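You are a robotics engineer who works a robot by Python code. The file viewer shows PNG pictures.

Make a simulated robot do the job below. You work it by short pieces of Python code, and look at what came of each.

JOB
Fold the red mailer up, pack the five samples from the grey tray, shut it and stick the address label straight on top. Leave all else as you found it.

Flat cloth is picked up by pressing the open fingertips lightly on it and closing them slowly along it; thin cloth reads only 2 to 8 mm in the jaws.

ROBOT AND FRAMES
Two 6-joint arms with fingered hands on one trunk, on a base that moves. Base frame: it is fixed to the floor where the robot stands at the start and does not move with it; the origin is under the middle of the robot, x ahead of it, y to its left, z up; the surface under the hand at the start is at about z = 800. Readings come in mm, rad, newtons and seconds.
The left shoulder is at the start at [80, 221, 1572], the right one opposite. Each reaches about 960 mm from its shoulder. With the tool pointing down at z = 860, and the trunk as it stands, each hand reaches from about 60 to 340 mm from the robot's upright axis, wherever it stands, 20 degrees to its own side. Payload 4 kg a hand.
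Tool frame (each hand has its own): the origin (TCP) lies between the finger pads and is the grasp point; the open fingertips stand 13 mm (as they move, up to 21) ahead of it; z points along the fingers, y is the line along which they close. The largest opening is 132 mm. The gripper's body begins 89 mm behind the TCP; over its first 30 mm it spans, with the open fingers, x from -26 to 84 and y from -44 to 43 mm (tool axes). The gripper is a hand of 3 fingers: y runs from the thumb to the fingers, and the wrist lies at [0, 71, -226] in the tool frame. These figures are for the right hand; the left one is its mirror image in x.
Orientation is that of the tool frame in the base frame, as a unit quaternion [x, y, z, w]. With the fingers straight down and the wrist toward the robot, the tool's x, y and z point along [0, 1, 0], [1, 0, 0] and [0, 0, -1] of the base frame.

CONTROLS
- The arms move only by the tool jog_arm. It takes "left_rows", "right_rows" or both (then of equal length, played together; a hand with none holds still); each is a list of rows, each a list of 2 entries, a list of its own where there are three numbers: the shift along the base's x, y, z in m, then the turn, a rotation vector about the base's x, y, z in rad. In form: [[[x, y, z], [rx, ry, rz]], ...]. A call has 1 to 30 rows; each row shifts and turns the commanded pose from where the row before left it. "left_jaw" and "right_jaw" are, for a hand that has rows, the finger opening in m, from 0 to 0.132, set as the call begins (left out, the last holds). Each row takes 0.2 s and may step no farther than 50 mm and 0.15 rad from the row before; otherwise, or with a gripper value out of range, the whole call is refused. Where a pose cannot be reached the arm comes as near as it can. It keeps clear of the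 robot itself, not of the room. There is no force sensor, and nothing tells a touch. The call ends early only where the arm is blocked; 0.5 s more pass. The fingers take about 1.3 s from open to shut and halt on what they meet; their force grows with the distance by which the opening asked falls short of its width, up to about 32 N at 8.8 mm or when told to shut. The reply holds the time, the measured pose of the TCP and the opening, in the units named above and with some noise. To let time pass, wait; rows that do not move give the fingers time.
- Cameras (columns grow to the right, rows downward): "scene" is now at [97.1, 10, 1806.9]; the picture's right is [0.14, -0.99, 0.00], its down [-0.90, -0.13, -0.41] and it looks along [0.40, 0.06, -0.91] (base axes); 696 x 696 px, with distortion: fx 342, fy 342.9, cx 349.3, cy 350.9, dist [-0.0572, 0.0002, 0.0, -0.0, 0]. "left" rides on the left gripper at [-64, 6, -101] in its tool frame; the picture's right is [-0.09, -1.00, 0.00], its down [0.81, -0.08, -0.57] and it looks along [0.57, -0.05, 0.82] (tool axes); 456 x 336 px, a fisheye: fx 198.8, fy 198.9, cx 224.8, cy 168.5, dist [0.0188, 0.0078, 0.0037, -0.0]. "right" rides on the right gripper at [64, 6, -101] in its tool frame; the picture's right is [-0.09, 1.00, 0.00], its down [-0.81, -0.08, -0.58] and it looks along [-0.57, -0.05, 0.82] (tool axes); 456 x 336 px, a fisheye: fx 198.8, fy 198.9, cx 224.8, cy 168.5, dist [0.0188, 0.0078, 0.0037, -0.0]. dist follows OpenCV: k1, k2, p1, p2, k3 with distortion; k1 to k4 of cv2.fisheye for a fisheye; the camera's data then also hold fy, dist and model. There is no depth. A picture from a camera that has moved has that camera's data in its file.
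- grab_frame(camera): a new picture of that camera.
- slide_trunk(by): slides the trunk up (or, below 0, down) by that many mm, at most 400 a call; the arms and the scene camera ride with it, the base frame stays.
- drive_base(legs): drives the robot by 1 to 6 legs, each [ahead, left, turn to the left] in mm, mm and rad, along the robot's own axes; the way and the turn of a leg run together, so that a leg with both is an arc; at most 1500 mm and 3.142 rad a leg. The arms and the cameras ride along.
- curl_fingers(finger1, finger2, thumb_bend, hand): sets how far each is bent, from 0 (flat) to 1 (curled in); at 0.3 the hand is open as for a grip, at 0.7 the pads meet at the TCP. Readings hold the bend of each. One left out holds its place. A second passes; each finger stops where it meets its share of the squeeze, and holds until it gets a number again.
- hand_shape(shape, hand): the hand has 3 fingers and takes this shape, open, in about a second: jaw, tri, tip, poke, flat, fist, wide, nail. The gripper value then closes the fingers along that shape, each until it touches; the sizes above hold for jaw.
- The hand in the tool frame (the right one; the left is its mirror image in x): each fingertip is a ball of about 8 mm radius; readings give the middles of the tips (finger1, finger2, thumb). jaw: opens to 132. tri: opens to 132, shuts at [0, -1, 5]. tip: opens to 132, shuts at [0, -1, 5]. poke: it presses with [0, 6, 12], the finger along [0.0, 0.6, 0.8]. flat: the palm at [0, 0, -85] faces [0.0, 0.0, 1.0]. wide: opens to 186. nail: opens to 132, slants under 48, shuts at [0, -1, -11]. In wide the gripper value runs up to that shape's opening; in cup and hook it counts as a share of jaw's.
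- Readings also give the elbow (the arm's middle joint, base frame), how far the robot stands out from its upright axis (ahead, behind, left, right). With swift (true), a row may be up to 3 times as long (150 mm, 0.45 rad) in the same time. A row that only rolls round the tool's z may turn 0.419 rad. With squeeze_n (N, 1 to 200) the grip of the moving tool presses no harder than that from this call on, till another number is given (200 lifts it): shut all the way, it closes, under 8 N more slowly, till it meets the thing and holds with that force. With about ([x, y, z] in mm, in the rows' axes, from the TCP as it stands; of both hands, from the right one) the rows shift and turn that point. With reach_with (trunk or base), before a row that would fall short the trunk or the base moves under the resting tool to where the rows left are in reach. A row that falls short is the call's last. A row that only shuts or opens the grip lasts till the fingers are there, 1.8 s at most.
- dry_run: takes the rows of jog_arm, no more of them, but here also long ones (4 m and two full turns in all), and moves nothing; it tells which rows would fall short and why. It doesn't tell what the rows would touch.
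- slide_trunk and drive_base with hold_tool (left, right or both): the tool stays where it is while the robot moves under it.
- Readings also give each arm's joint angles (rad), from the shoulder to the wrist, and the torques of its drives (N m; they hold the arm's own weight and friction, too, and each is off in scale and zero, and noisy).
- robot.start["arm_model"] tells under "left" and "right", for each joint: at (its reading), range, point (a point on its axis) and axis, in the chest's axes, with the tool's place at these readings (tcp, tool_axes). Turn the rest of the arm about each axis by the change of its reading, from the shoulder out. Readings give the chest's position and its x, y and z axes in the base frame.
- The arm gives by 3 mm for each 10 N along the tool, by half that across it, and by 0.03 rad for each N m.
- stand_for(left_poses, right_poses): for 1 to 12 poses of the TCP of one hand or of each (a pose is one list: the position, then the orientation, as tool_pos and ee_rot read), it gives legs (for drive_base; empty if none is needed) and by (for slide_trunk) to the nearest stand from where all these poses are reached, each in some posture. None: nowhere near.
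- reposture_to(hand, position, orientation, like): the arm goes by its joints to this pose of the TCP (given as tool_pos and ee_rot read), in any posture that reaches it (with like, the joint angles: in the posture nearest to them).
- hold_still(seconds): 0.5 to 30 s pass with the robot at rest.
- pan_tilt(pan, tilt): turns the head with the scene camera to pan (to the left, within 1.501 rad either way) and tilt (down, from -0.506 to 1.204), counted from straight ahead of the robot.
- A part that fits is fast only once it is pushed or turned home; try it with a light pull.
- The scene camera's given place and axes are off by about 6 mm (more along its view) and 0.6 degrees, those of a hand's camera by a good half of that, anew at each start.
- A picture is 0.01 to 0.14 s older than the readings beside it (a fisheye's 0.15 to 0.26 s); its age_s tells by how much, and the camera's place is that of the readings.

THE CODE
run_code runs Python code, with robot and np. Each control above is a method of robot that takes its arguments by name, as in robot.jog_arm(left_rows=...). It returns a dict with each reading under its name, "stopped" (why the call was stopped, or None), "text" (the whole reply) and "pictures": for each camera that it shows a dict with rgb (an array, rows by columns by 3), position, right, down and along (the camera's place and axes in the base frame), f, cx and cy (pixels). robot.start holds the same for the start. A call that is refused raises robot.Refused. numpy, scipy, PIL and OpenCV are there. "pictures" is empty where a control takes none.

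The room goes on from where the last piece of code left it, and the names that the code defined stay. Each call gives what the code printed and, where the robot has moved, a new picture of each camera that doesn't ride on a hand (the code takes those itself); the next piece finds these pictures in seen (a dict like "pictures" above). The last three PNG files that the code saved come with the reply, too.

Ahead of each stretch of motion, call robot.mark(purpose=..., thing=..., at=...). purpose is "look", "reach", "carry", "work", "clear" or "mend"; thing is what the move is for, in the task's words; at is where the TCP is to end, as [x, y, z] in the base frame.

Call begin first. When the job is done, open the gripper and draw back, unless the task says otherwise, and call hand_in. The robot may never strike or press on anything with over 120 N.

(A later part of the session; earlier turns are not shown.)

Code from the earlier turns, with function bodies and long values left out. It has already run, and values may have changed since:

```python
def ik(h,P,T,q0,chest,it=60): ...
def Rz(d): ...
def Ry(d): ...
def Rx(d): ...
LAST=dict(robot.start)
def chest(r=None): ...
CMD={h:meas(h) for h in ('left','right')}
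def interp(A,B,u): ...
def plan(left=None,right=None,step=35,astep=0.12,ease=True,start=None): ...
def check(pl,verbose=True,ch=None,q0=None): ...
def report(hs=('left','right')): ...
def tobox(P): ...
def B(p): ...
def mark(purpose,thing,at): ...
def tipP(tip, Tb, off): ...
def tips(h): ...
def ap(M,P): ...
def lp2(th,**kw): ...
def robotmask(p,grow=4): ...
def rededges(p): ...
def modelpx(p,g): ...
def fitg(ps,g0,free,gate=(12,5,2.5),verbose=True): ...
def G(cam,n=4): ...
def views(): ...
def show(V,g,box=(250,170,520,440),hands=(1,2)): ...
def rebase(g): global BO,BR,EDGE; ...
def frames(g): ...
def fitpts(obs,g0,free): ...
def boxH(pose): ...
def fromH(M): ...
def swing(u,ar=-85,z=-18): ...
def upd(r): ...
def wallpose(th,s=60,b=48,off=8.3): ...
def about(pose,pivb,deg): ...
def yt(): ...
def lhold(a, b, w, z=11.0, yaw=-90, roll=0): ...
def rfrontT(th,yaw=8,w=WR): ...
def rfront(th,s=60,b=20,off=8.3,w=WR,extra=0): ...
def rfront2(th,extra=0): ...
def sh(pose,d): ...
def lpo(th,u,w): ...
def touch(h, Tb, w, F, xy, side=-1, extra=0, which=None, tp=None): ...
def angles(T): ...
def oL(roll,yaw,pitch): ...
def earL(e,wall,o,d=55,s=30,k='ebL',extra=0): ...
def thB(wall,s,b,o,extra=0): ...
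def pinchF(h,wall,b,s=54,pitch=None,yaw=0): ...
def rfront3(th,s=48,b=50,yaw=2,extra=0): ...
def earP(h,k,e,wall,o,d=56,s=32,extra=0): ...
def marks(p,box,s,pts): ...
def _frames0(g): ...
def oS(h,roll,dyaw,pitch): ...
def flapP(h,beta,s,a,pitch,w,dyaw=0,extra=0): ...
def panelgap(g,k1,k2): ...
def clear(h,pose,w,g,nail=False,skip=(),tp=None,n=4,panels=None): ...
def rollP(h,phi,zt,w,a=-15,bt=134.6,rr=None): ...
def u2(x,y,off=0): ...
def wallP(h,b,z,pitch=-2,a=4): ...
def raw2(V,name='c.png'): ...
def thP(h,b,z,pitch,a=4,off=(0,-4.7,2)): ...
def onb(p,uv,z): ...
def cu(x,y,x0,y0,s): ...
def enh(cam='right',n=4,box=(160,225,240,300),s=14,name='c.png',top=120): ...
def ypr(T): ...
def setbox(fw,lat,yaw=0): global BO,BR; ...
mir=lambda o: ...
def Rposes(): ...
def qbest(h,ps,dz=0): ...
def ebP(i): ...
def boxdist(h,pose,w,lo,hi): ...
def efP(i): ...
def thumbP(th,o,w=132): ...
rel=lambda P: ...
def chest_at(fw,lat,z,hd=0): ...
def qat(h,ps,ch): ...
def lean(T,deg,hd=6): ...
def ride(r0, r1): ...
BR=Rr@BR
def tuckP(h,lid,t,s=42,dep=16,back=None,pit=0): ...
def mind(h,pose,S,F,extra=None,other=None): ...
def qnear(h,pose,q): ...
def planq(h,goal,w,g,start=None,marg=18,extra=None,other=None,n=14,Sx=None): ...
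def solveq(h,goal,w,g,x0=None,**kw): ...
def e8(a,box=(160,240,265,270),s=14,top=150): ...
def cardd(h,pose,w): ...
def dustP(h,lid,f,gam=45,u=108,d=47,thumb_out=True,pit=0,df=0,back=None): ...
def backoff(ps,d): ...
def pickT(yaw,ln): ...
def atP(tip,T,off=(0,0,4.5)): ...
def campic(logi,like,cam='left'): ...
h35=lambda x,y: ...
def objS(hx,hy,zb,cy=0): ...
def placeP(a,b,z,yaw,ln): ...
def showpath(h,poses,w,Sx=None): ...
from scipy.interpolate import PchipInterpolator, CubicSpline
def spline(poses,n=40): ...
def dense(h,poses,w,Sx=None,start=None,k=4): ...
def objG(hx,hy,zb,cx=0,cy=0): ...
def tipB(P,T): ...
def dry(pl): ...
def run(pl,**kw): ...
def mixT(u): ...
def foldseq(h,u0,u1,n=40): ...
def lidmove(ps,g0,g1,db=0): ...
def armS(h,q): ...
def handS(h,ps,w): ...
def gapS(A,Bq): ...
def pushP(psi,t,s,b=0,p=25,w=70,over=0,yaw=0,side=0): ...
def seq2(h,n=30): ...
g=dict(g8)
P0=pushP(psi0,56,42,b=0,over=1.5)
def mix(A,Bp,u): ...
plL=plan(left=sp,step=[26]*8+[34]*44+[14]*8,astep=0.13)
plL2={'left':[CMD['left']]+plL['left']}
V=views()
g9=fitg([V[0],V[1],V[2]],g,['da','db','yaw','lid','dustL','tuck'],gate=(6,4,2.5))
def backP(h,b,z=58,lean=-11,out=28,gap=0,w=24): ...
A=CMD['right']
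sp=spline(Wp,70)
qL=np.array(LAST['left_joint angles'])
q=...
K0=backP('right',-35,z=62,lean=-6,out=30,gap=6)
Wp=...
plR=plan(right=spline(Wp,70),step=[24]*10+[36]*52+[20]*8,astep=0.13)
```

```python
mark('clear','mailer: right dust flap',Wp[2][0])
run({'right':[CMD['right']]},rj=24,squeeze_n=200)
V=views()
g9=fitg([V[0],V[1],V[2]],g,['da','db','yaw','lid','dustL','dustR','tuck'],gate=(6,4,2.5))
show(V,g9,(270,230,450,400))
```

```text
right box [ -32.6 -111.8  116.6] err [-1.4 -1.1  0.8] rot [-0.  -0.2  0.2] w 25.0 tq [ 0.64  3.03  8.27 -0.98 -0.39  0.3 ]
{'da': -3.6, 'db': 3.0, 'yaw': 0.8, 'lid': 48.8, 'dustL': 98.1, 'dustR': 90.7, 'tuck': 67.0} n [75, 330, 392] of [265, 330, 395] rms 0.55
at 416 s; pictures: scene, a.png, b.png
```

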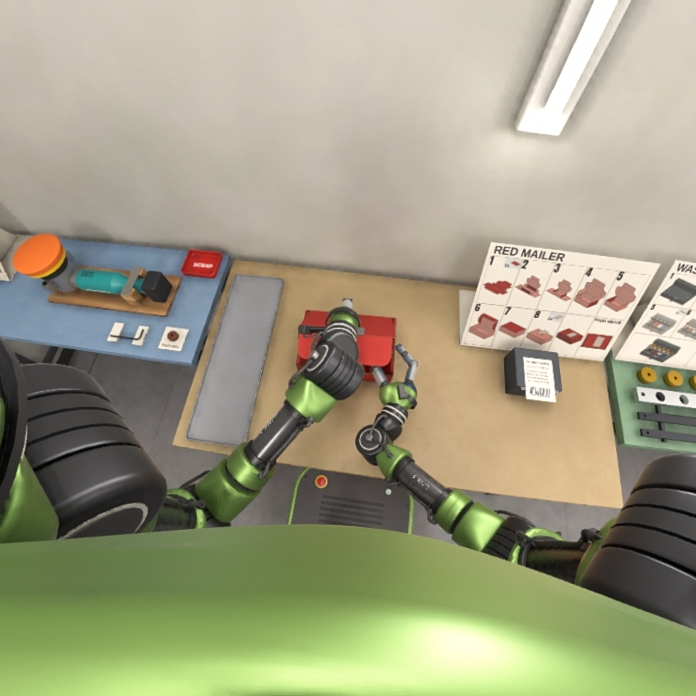

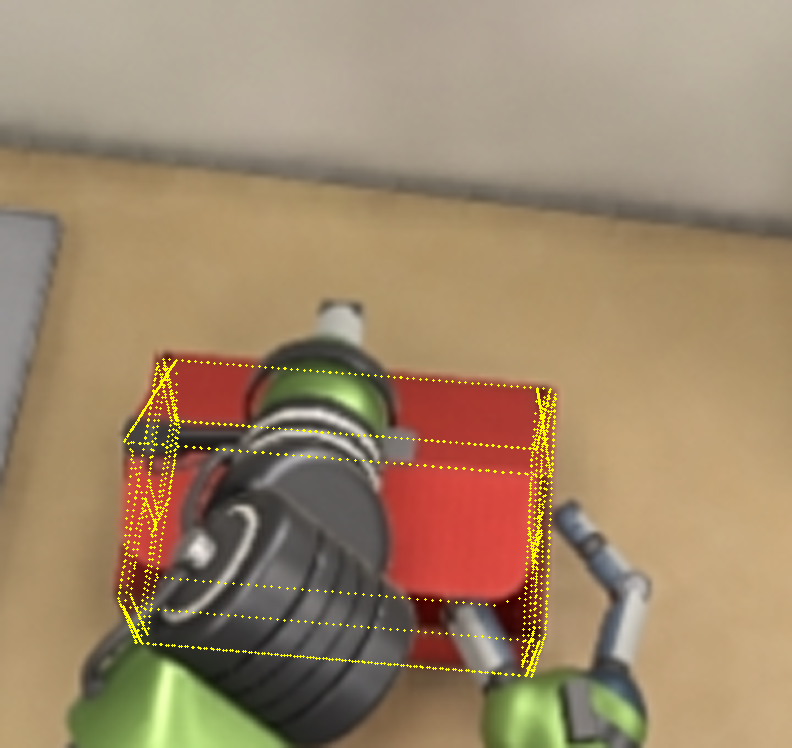

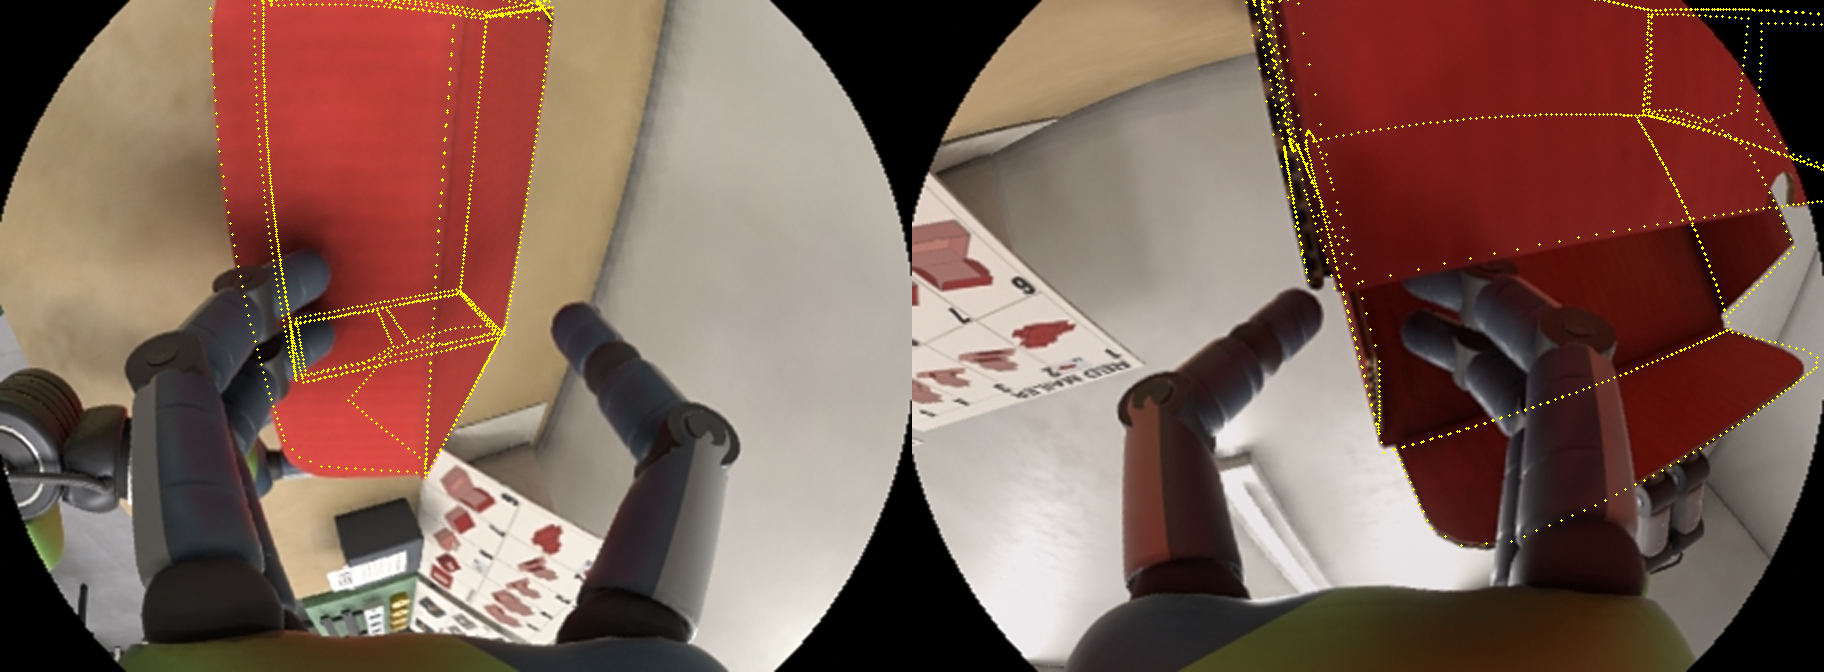

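```python
K0=backP('right',-30,z=62,lean=-7,out=28,gap=6); A=CMD['right']
Wp=[A,(B([-74,-117,117]),A[1]),(B([-85,-160,124]),mix(A,K0,0.08)),(B([-52,-196,130]),mix(A,K0,0.35)),(B([30,-194,128]),mix(A,K0,0.72)),(B([110,-158,114]),mix(A,K0,0.95)),(B([120,-92,90]),K0[1]),K0]
plR=plan(right=spline(Wp,70),step=[24]*10+[36]*52+[20]*8,astep=0.13)
mark('reach','mailer: rear wall, to back it',K0[0])
run(plR)
V=views()
g9=fitg([V[0],V[1],V[2]],g,['da','db','yaw','lid','back','tuck'],gate=(6,4,2.5))
show(V,g9,(270,230,450,400)); raw2(V,'c.png')
```

```text
right box [108.4 -47.3  56.5] err [-0.6  2.7 -0. ] rot [ 0.1 -0.2 -0.2] w 24.1 tq [ 0.91 26.03  8.61  0.19 -0.05  0.1 ]
{'da': 0.1, 'db': -1.6, 'yaw': 0.2, 'lid': 49.2, 'back': 88.0, 'tuck': 61.8} n [74, 324, 347] of [264, 324, 347] rms 0.51
at 421 s; pictures: scene, a.png, b.png, c.png
```

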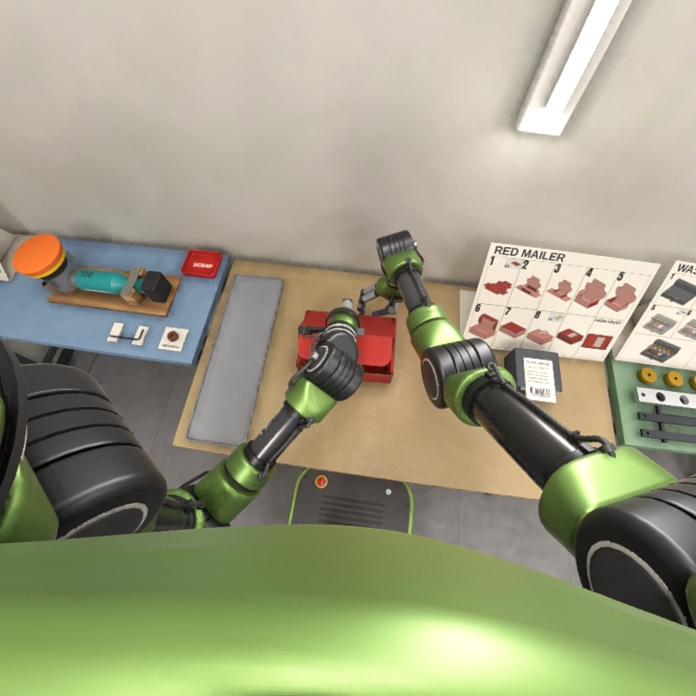

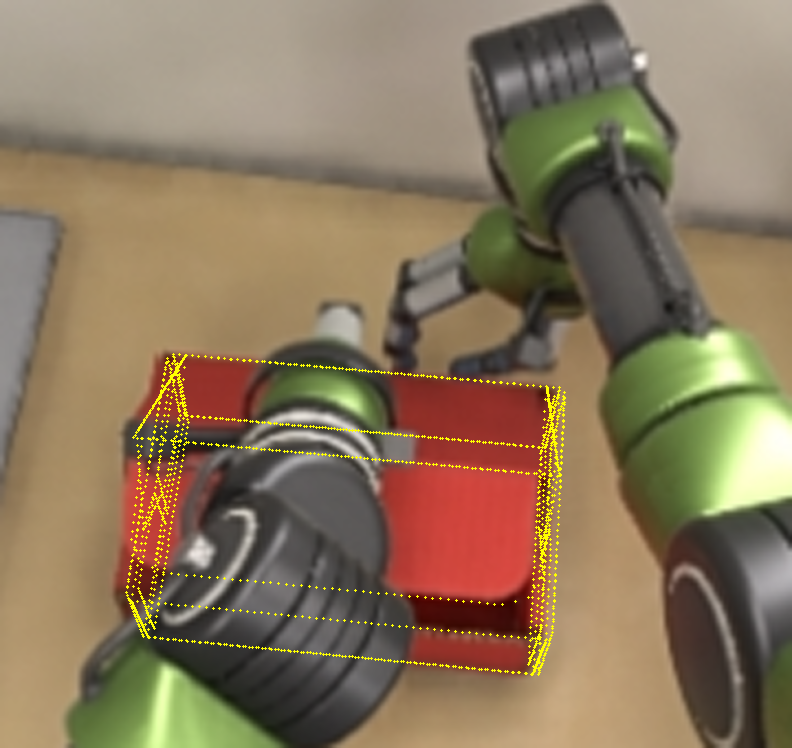

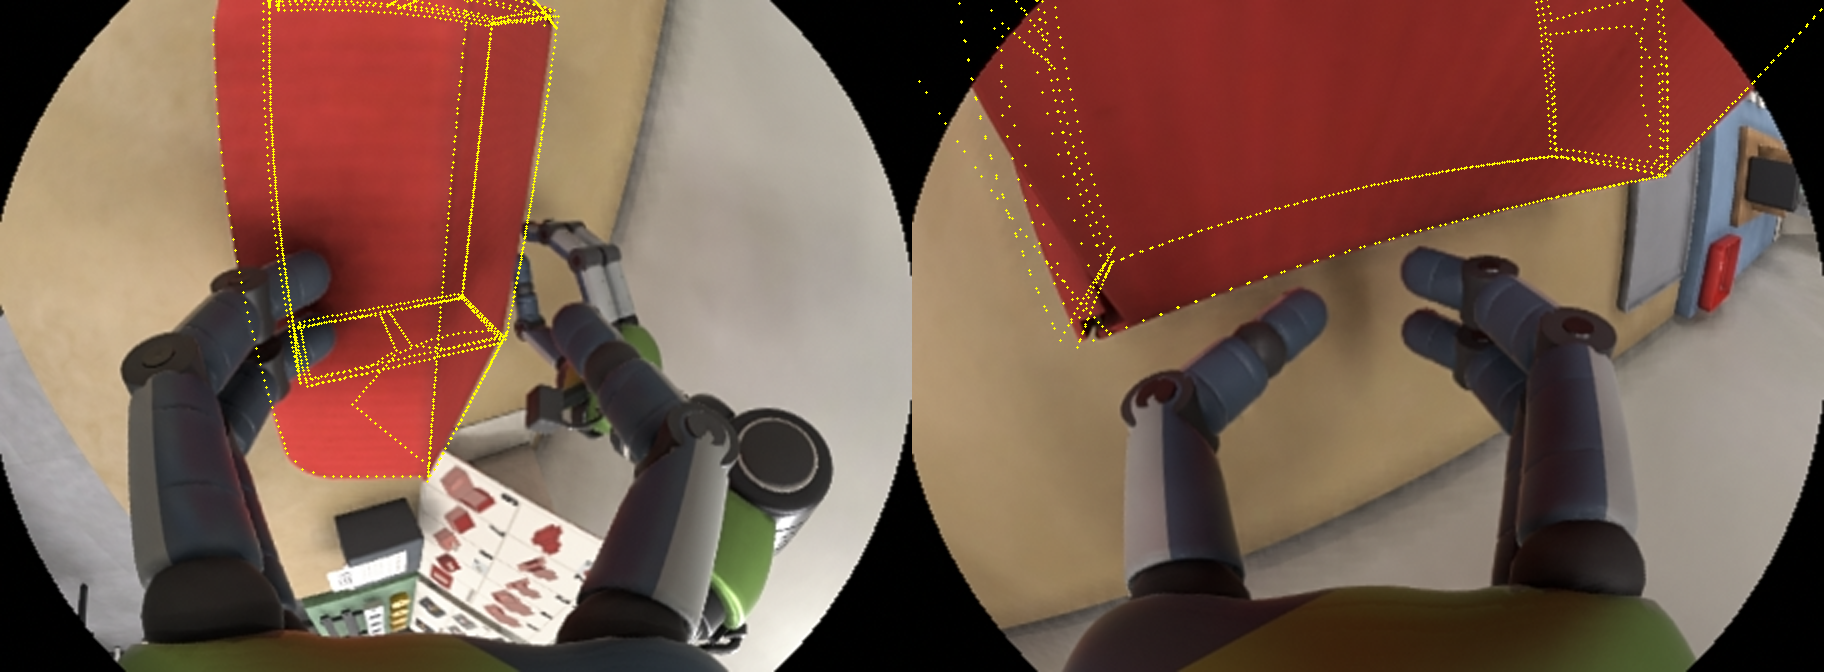

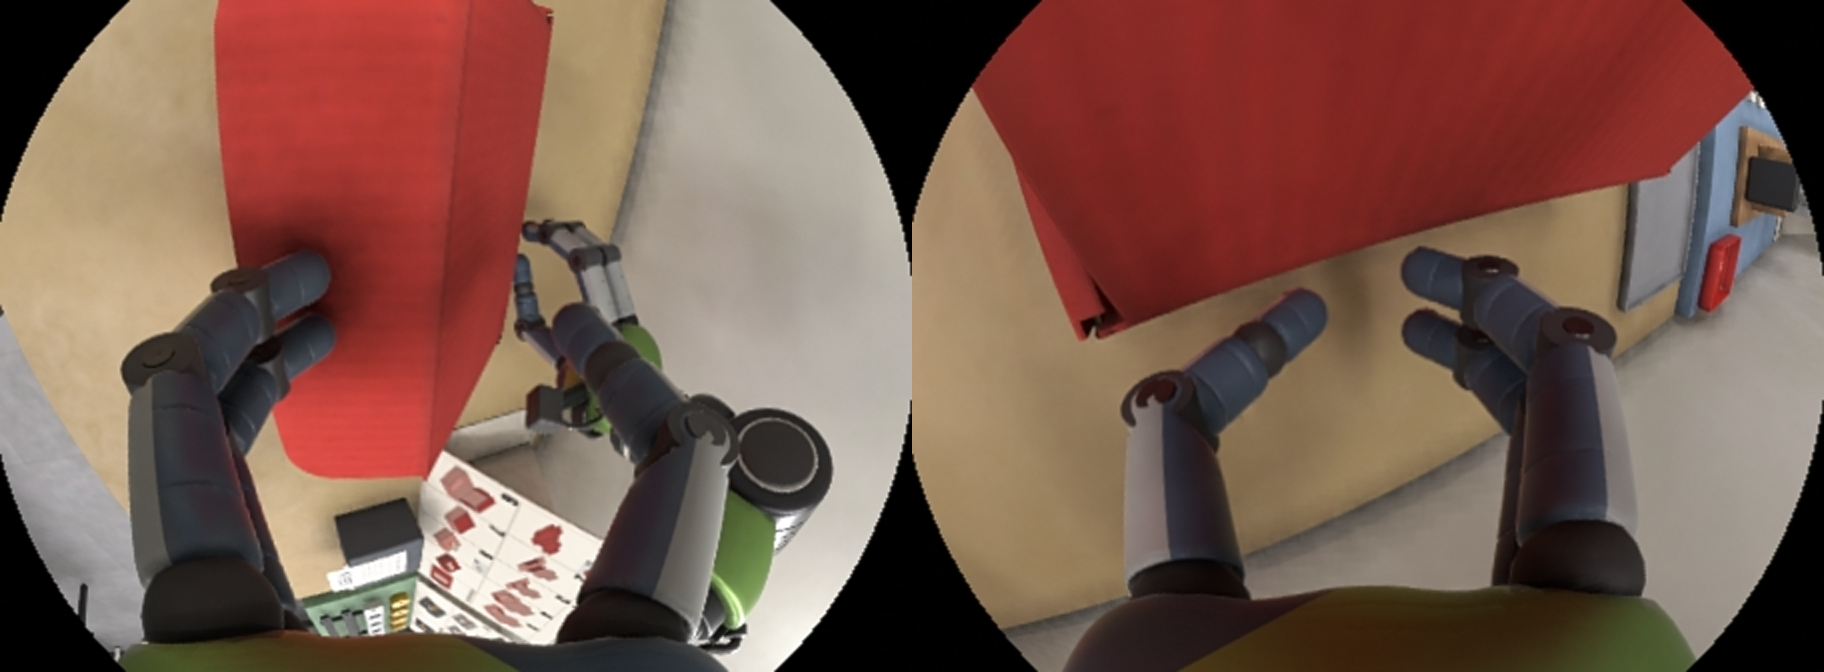

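```python
g.update(lid=49.2,tuck=62)
tp=tips('left'); F=frames(g)['tuck']; print(tp, ap(np.linalg.inv(F),tp[:2])-[313.5,0,0]); print(tips('right'))
s0=float((ap(np.linalg.inv(F),tp[:2])[:,0]-313.5).mean())
K1=backP('right',-30,z=62,lean=-7,out=28,gap=-0.5)
ks=np.array([[47.2,62,s0,1.5],[48.5,72,s0-1.5,2],[52,92,s0-5,3],[58,107,s0-8,3.5]]); us=np.array([0,1,2.3,3.6]); f=PchipInterpolator(us,ks)
PL=[(lambda k:pushP(k[0],k[1],k[2],over=k[3]))(f(u)) for u in np.linspace(0,3.6,13)[1:]]
print([tobox(p[0]+p[1]@[0,43,5]).round(1) for p in PL])
plL=plan(left=PL,step=8)['left']
n=len(plL); plR=[interp(CMD['right'],K1,min(1,(i+1)/2)) for i in range(n+1)]
pl={'left':[CMD['left']]+plL,'right':plR}; check(pl); print(dry(pl)[:50])
```

```text
[[-75.71  12.98 182.51]
 [-76.44 -11.21 182.31]
 [  3.05   0.32 220.6 ]] [[ 41.06  12.98 -10.73]
 [ 41.82 -11.21 -10.78]]
[[ 97.44 -26.94  63.07]
 [121.01 -26.54  58.91]
 [106.44 -63.73  43.43]]
[array([-74.5,   0. , 175.8]), array([-74.2,   0. , 172.7]), array([-73.7,   0. , 169.2]), array([-73. ,   0. , 165.3]), array([-71.9,   0. , 160.8]), array([-70.4,   0. , 156.1]), array([-69. ,   0. , 151.5]), array([-67.8,   0. , 147.4]), array([-66.9,   0. , 143.3]), array([-66.2,   0. , 139. ]), array([-65.7,   0. , 134.6]), array([-65.4,   0. , 130.2])]
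left 9 rows; q end [-0.61 -0.3   2.08 -0.77 -0.91 -2.29] min [-0.63 -0.3   2.08 -0.77 -1.04 -2.4 ] max [-0.61 -0.29  2.24 -0.71 -0.91 -2.29] maxdq 0.02  
right 9 rows; q end [-0.36  0.61  0.81 -0.16 -1.6  -1.25] min [-0.36  0.61  0.78 -0.16 -1.6  -1.25] max [-0.36  0.63  0.81 -0.16 -1.59 -1.25] maxdq 0.03  
every row is in reach
left fingertips at the last
at 421 s; pictures: scene
```

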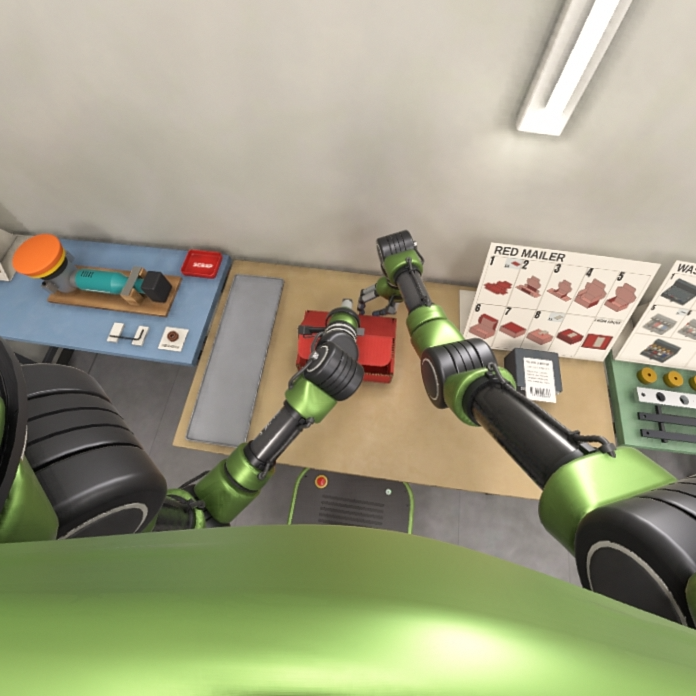

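```python
mark('work','mailer: fold the tuck in',plL[-1][0])
run(pl)
print(tips('left'),tips('right')[0])
V=views()
g10=fitg([V[0],V[1],V[2]],{**g,'lid':60,'tuck':104},['da','db','yaw','lid','back','tuck'],gate=(6,4,2.5))
show(V,g10,(270,230,450,400)); raw2(V,'c.png')
```

```text
left box [-30.2  -2.3 150.1] err [-1.7 -2.3 -2.8] rot [ 0.2  0.4 -0.1] w 69.9 tq [ 0.53  4.83  6.82 -0.75  0.7   0.08]
right box [103.  -48.9  56.4] err [ 0.5  1.2 -0.3] rot [ 0.1 -0.2 -0.2] w 24.1 tq [ 0.3  25.18  7.91  0.35 -0.47 -0.1 ]
[[-67.98  10.29 127.15]
 [-68.28 -14.01 127.18]
 [ 11.4   -2.54 165.08]] [ 92.06 -28.47  62.97]
{'da': 0.8, 'db': 1.1, 'yaw': 0.3, 'lid': 60.7, 'back': 86.9, 'tuck': 96.1} n [153, 323, 261] of [343, 323, 265] rms 0.74
at 423 s; pictures: scene, a.png, b.png, c.png
```

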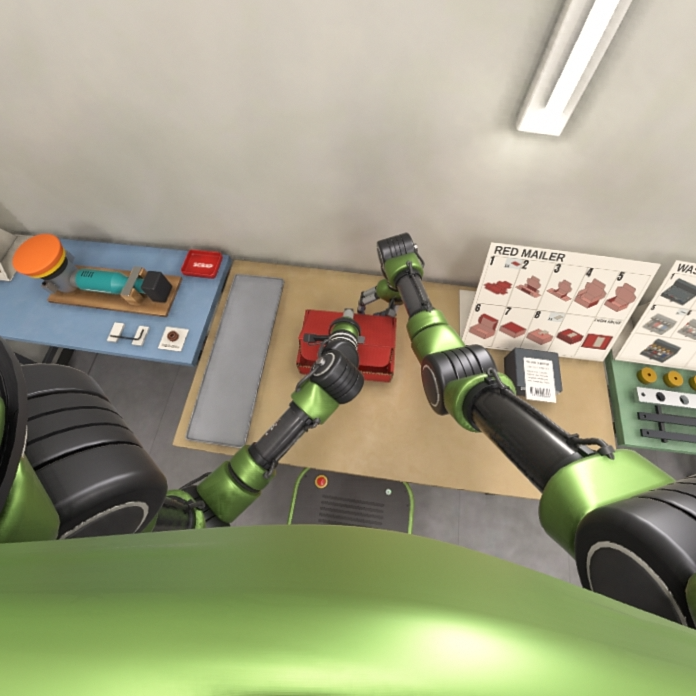

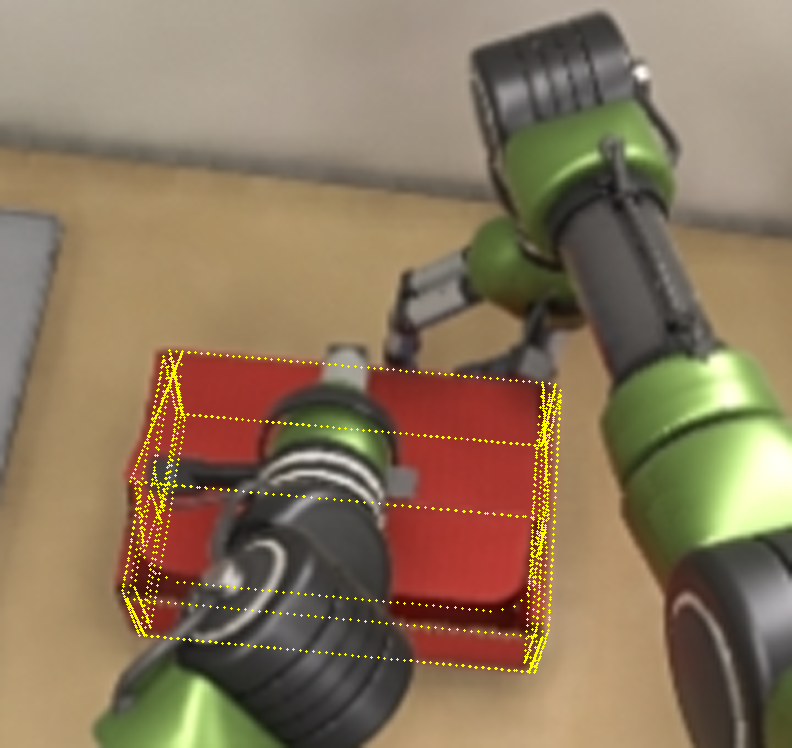

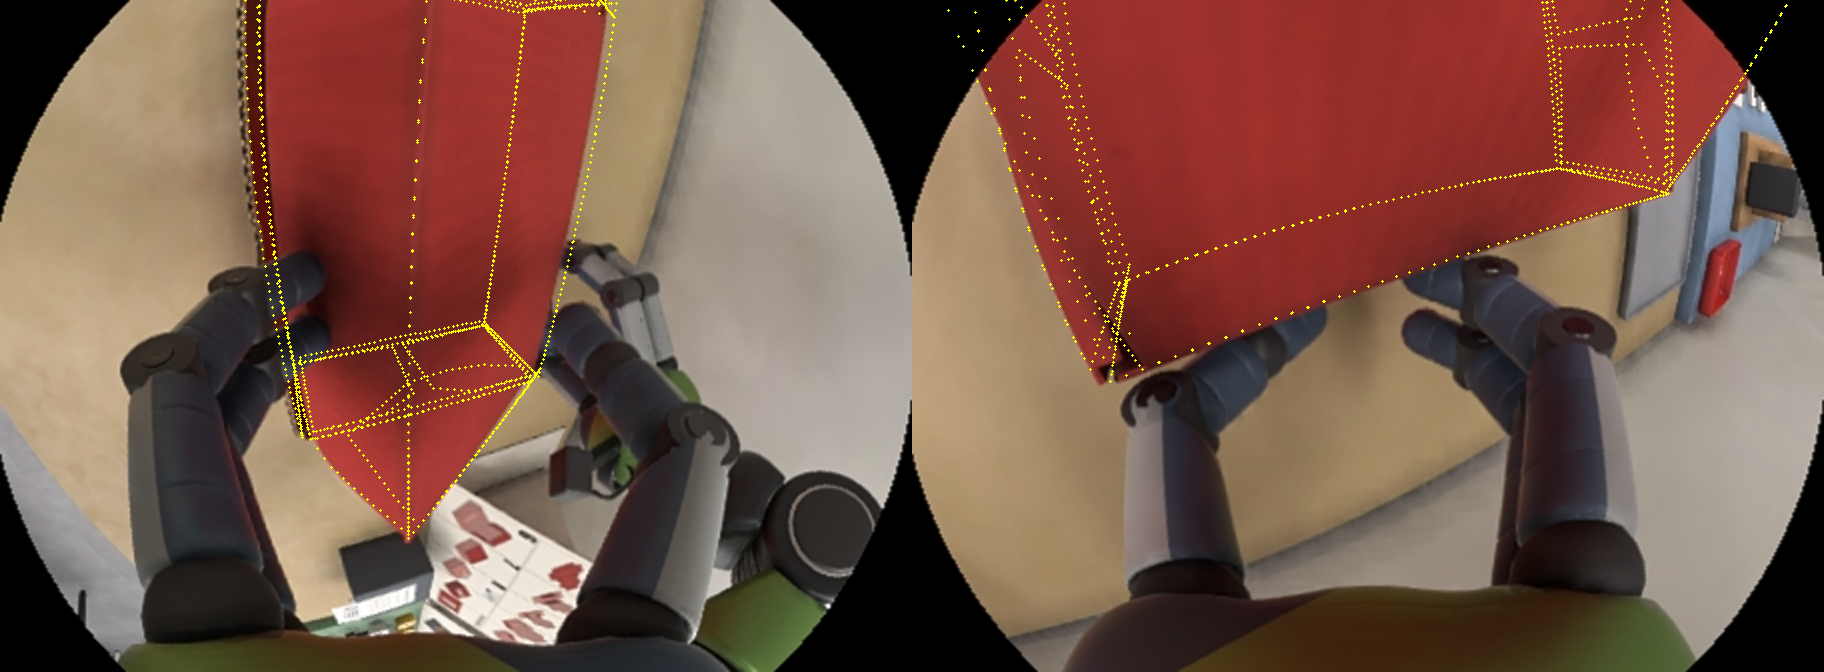

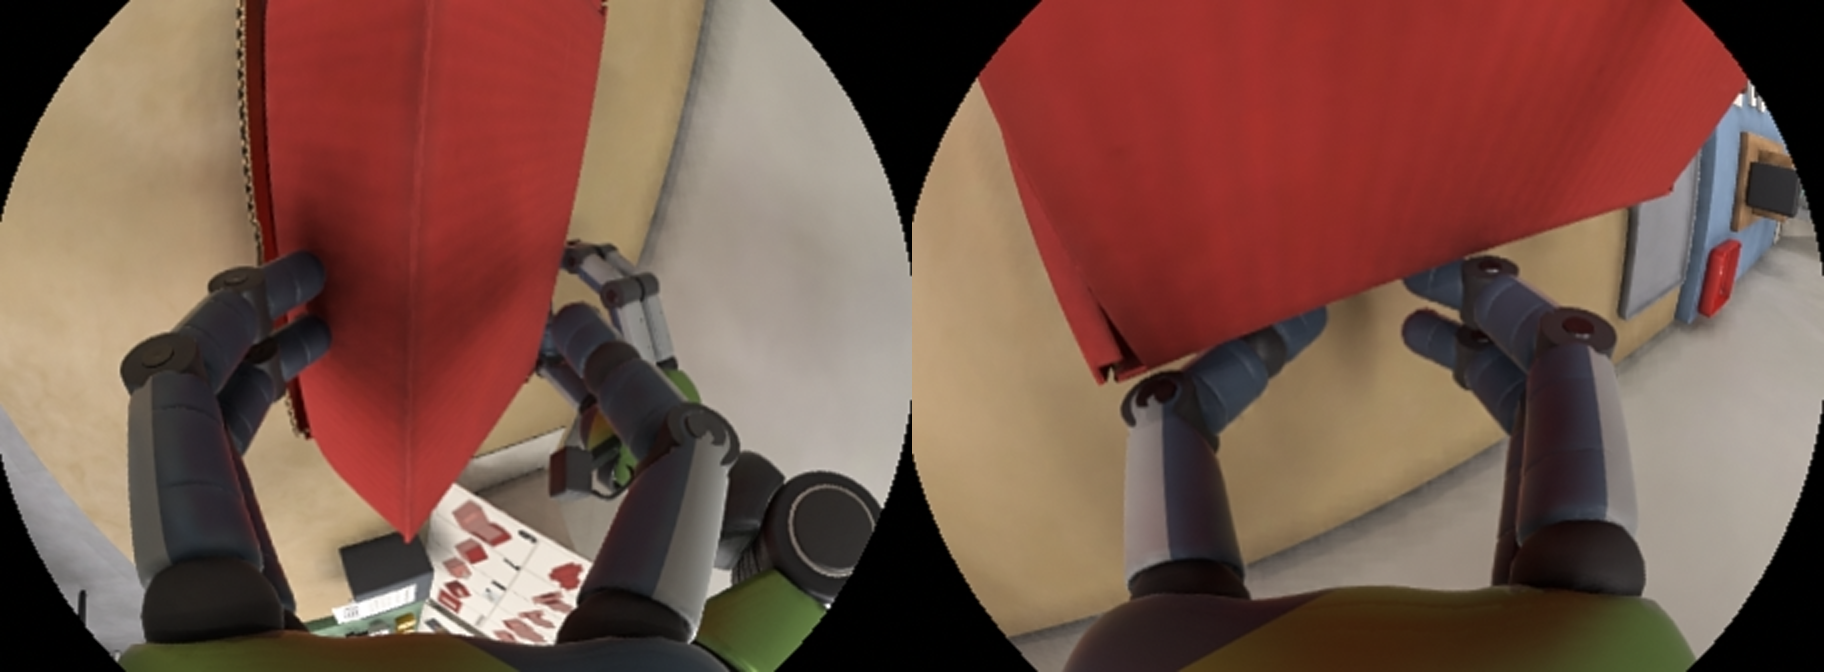

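```python
print(tobox(V[1]['position']))
im=V[1]['rgb']
for row in (20,50,80,110):
    print(row,im[row,114:140,0].astype(int).tolist(),'\n   g',im[row,114:140,1].astype(int).tolist())
for x,y in ((237,100),(246,100)): print('wall',onb(V[1],u2(x,y),76).round(1))
for z in (95,100,105): print('tuck',z,onb(V[1],u2(265,100),z).round(1))
for z in (158,162): print('hinge',z,onb(V[1],u2(424,100),z).round(1))
print('corner',onb(V[1],u2(300,436),76).round(1),onb(V[1],u2(312,436),76).round(1))
```

```text
[-78.03  64.   239.95]
20 [148, 146, 147, 150, 152, 144, 95, 120, 106, 74, 75, 79, 77, 75, 73, 69, 57, 56, 106, 146, 151, 153, 154, 153, 152, 152] 
   g [126, 125, 125, 127, 130, 121, 71, 92, 68, 27, 22, 24, 22, 22, 23, 23, 15, 8, 38, 58, 52, 51, 50, 50, 49, 49]
50 [143, 141, 138, 134, 132, 130, 129, 105, 154, 104, 74, 78, 80, 80, 81, 79, 73, 66, 92, 140, 155, 154, 153, 151, 149, 147] 
   g [119, 117, 116, 112, 111, 108, 107, 81, 123, 63, 23, 21, 21, 22, 22, 22, 20, 13, 29, 58, 60, 53, 52, 50, 49, 48]
80 [140, 136, 135, 135, 133, 129, 135, 165, 153, 81, 134, 114, 82, 82, 84, 84, 83, 81, 74, 70, 109, 140, 146, 146, 145, 145] 
   g [115, 111, 111, 111, 109, 105, 109, 137, 126, 54, 102, 69, 25, 17, 17, 16, 15, 16, 14, 10, 37, 55, 52, 49, 48, 48]
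110 [145, 142, 140, 137, 135, 131, 130, 128, 124, 125, 121, 91, 119, 166, 133, 95, 83, 88, 88, 88, 81, 64, 63, 100, 116, 118] 
   g [119, 116, 113, 111, 108, 105, 104, 103, 100, 101, 98, 70, 96, 137, 93, 41, 16, 15, 13, 15, 15, 6, 8, 37, 43, 40]
wall [-88.   60.5  76. ]
wall [-84.6  60.1  76. ]
tuck 95 [-77.5  59.9  95. ]
tuck 100 [-77.5  60.  100. ]
tuck 105 [-77.5  60.2 105. ]
hinge 158 [-45.8  60.9 158. ]
hinge 162 [-47.3  61.  162. ]
corner [ -84.4 -120.4   76. ] [ -77.2 -122.9   76. ]
at 423 s; pictures: none, as the robot has not moved
```

```python
Hh=np.array([83.5,0,76.])
def fingP(c,p,w=70):
    pr=np.radians(p); z=np.array([np.sin(pr),0,-np.cos(pr)]); y=np.array([-np.cos(pr),0,-np.sin(pr)]); T=np.array([np.cross(y,z),y,z]).T
    return tipP(c,T,(0,8+w/2,5))
c0=tobox(CMD['left'][0]+CMD['left'][1]@[0,43,5]); m0=tips('left')[:2].mean(0); print(c0,m0)
r0=np.hypot(*(m0-Hh)[[0,2]]); th0=np.arctan2(Hh[0]-m0[0],m0[2]-Hh[2]); print(r0,np.degrees(th0))
PL=[]
for u in np.linspace(0,1,9)[1:]:
    th=th0+np.radians(14)*u; r=r0-1.5*min(1,u*2.5)
    m=np.array([Hh[0]-r*np.sin(th),m0[1],Hh[2]+r*np.cos(th)]); PL.append(fingP(m+(c0-m0),25-8*u))
print(m)
pl=plan(left=PL,step=6); check(pl)
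mark('work','mailer: tuck into the front wall',PL[-1][0])
run(pl)
print(tips('left'),tips('right')[0])
V=views()
g11=fitg([V[0],V[1],V[2]],{**g10,'lid':75,'tuck':99},['da','db','yaw','lid','back','tuck'],gate=(6,4,2.5))
show(V,g11,(270,230,450,400)); raw2(V,'c.png')
```

```text
[-65.37   0.   130.17] [-68.13  -1.86 127.16]
160.03207836160925 71.35493674075637
[-74.51  -1.86  88.84]
left 9 rows; q end [-0.56 -0.25  1.98 -0.63 -0.93 -2.37] min [-0.61 -0.3   1.98 -0.76 -0.93 -2.37] max [-0.56 -0.25  2.08 -0.63 -0.91 -2.3 ] maxdq 0.02  
left box [-34.7  -1.8 107.6] err [-2.6 -1.8 -1.6] rot [ 0.2  0.3 -0.3] w 69.8 tq [-0.2   5.38  6.42 -0.76  0.57 -0.04]
[[-74.51  10.07  90.85]
 [-75.56 -13.32  90.07]
 [  8.59  -2.12 116.75]] [ 92.04 -28.57  62.87]
{'da': 1.5, 'db': 1.1, 'yaw': 0.2, 'lid': 71.5, 'back': 87.3, 'tuck': 99.3} n [157, 378, 275] of [347, 378, 279] rms 0.59
at 425 s; pictures: scene, a.png, b.png, c.png
```

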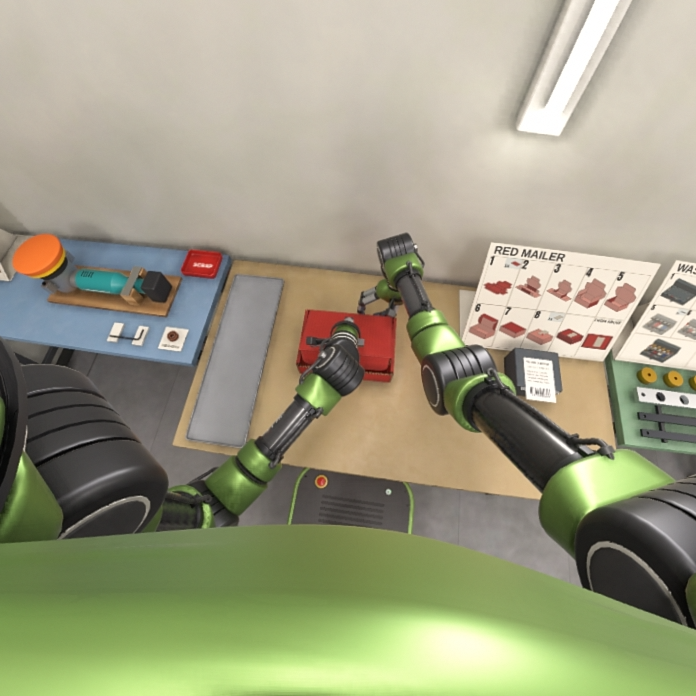

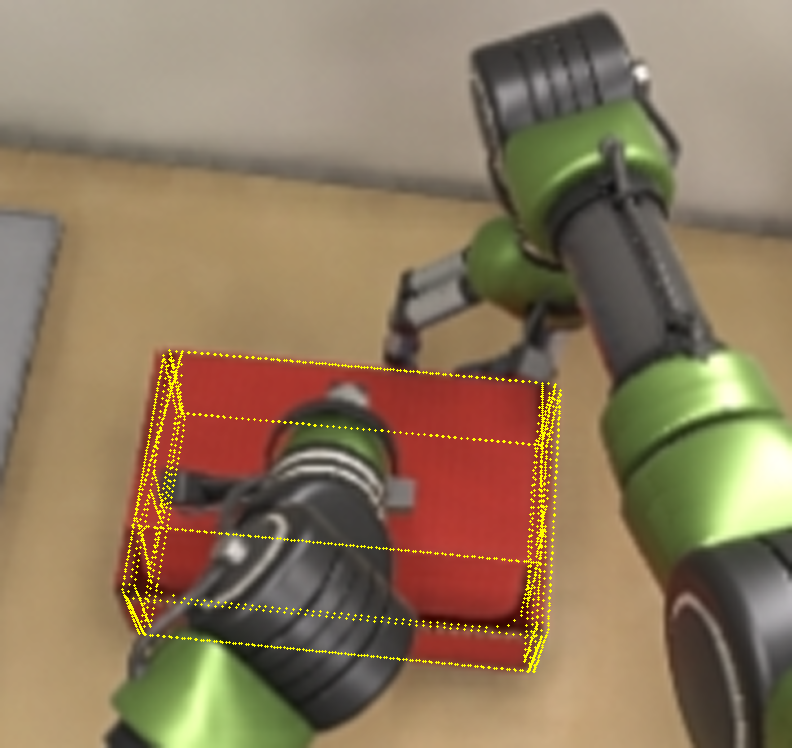

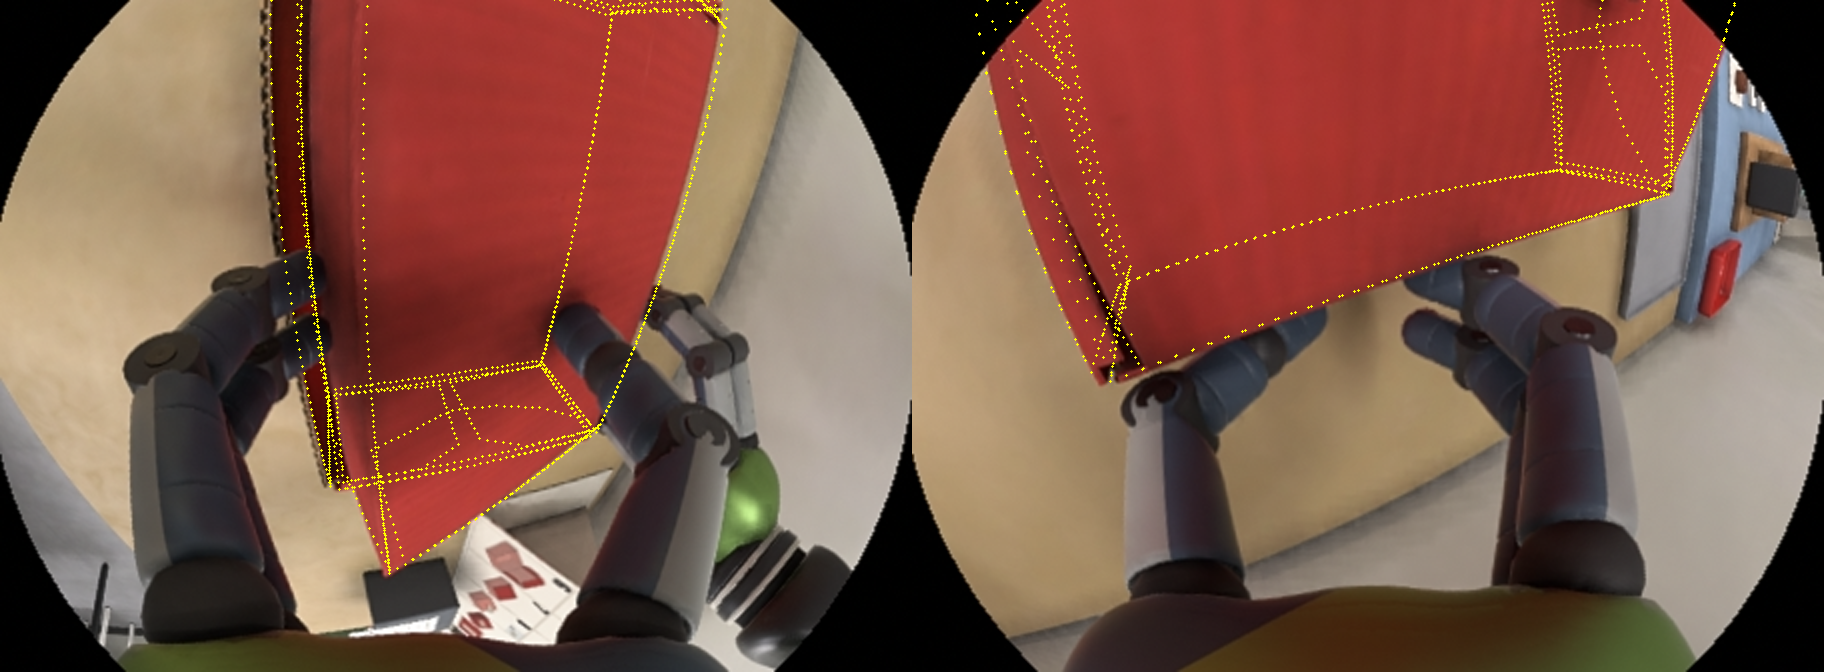

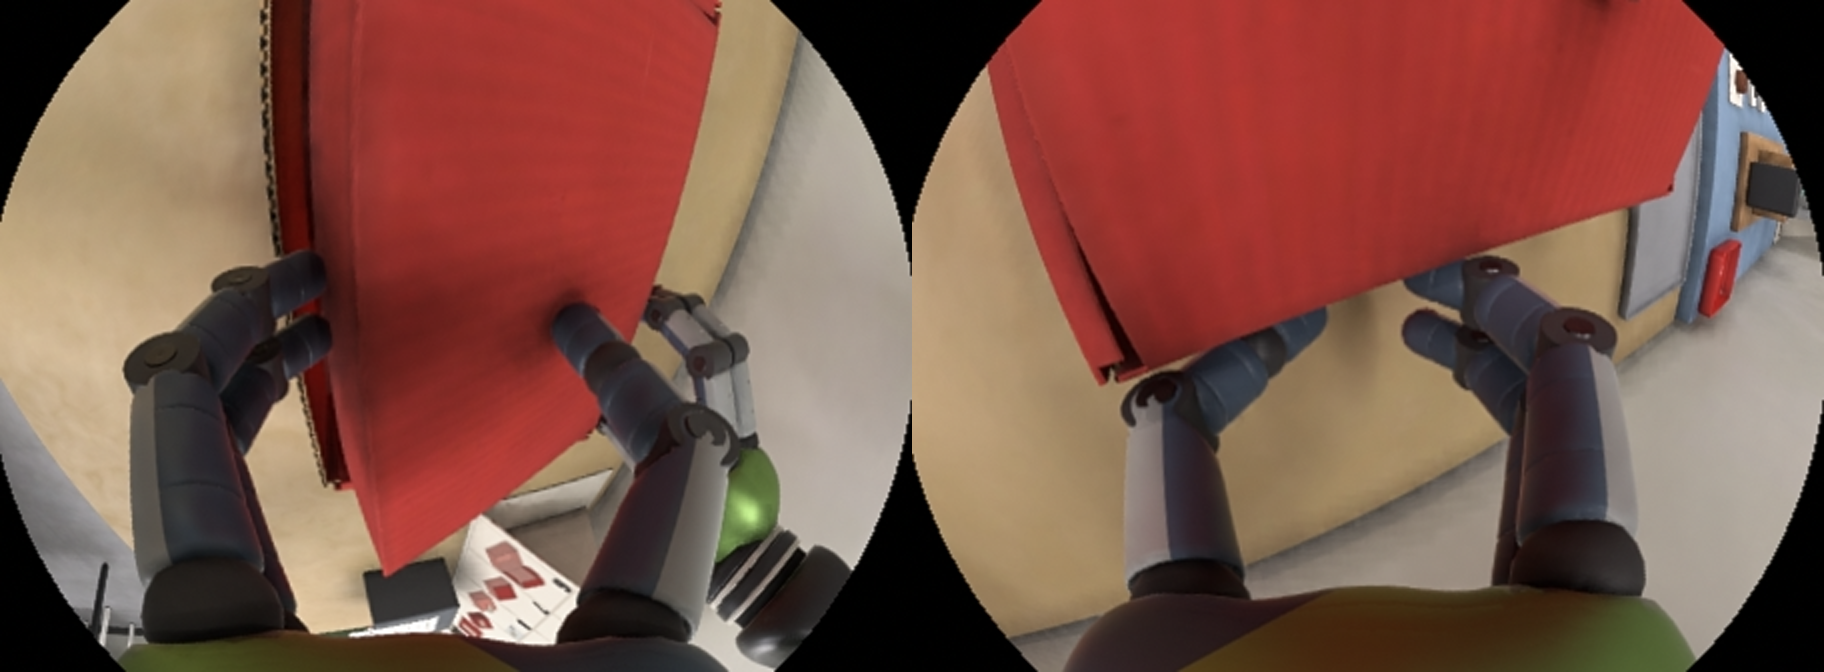

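```python
c0=tobox(CMD['left'][0]+CMD['left'][1]@[0,43,5])
PL=[fingP(c0+[-1,0,-1],14.5),fingP(c0+[-2.5,0,-2],12)]
mark('work','mailer: press the lid shut',B([-30,0,82]))
run({'left':PL})
print(LAST['left_bend'])
upd(robot.curl_fingers(finger1=0.35,finger2=0.35,hand='left'))
print(tips('left'),LAST['left_fingertips'])
V=views()
g12=fitg([V[0],V[1],V[2]],{**g11,'lid':76,'tuck':95},['da','db','yaw','lid','back'],gate=(6,4,2.5))
raw2(V,'c.png')
```

```text
left box [-34.9  -1.  105.4] err [-1.7 -1.   1.7] rot [ 0.1 -0.5 -0.3] w 71.7 tq [ 0.87  4.59  4.58 -0.58  0.26  0.  ]
[0.48, 0.48, 0.49]
[[-98.13  10.88  83.76]
 [-97.55 -12.02  82.77]
 [ 10.99  -0.91 109.39]] [[-11.6, 66.5, 5.1], [11.3, 66.1, 6.2], [0.0, -45.6, 3.3]]
{'da': 1.3, 'db': 1.0, 'yaw': 0.2, 'lid': 75.4, 'back': 87.3} n [153, 446, 280] of [343, 475, 285] rms 0.61
at 428 s; pictures: scene, c.png
```

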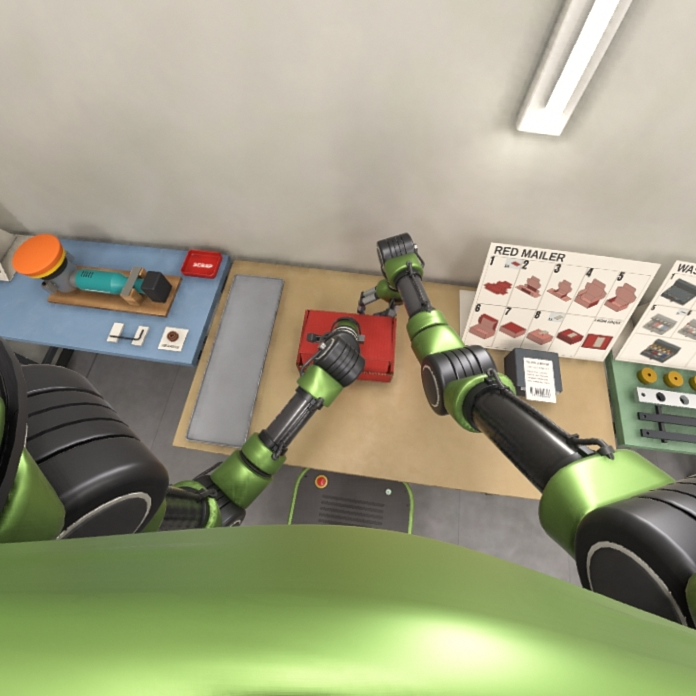

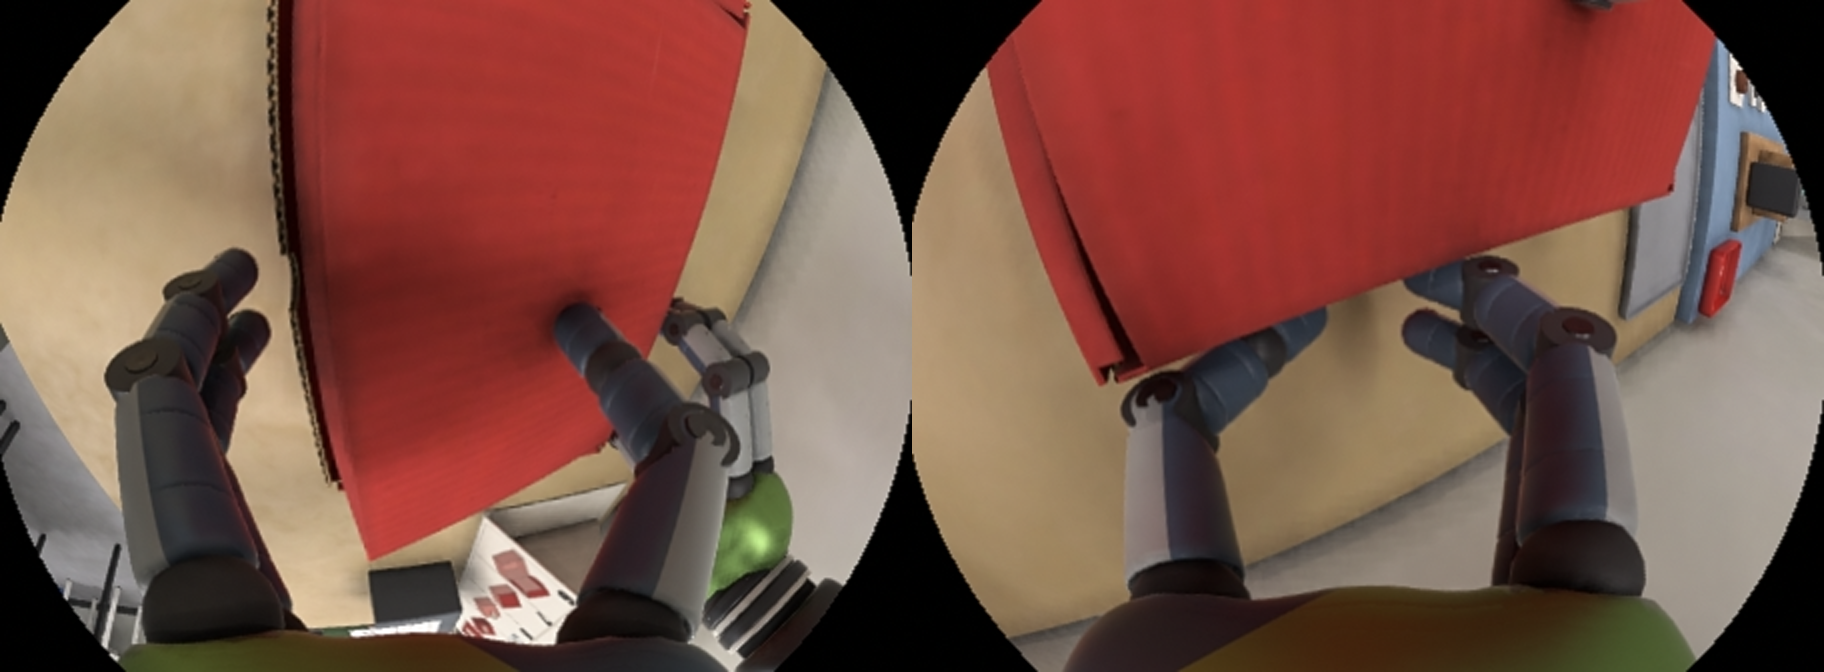

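```python
A=CMD['left']
PL=[(A[0]+BR@np.array([da,0,dz]),A[1]) for da,dz in ((-2.3,-5),(-4.8,-13),(-6.4,-21),(-7,-26),(-7,-28))]
run({'left':PL})
print(tips('left'),LAST['left_fingertips'])
V=views()
g13=fitg([V[0],V[1],V[2]],{**g12,'lid':92,'tuck':88},['da','db','yaw','lid','back'],gate=(6,4,2.5))
show(V,g13,(270,230,450,400)); raw2(V,'c.png')
```

```text
left box [-39.7  -1.5  78.9] err [ 0.5 -1.5  3.2] rot [-0.  -0.6 -0.3] w 97.3 tq [-1.15  2.47  3.86  0.01 -0.12 -0.03]
[[-103.45   10.35   59.4 ]
 [-101.76  -13.45   59.6 ]
 [   5.84   -1.25   85.  ]] [[-11.6, 66.5, 5.1], [12.2, 64.7, 5.3], [-0.5, -45.8, 4.0]]
{'da': 2.3, 'db': 0.8, 'yaw': 0.5, 'lid': 95.9, 'back': 88.4} n [159, 451, 294] of [349, 471, 296] rms 0.67
at 429 s; pictures: scene, a.png, b.png, c.png
```

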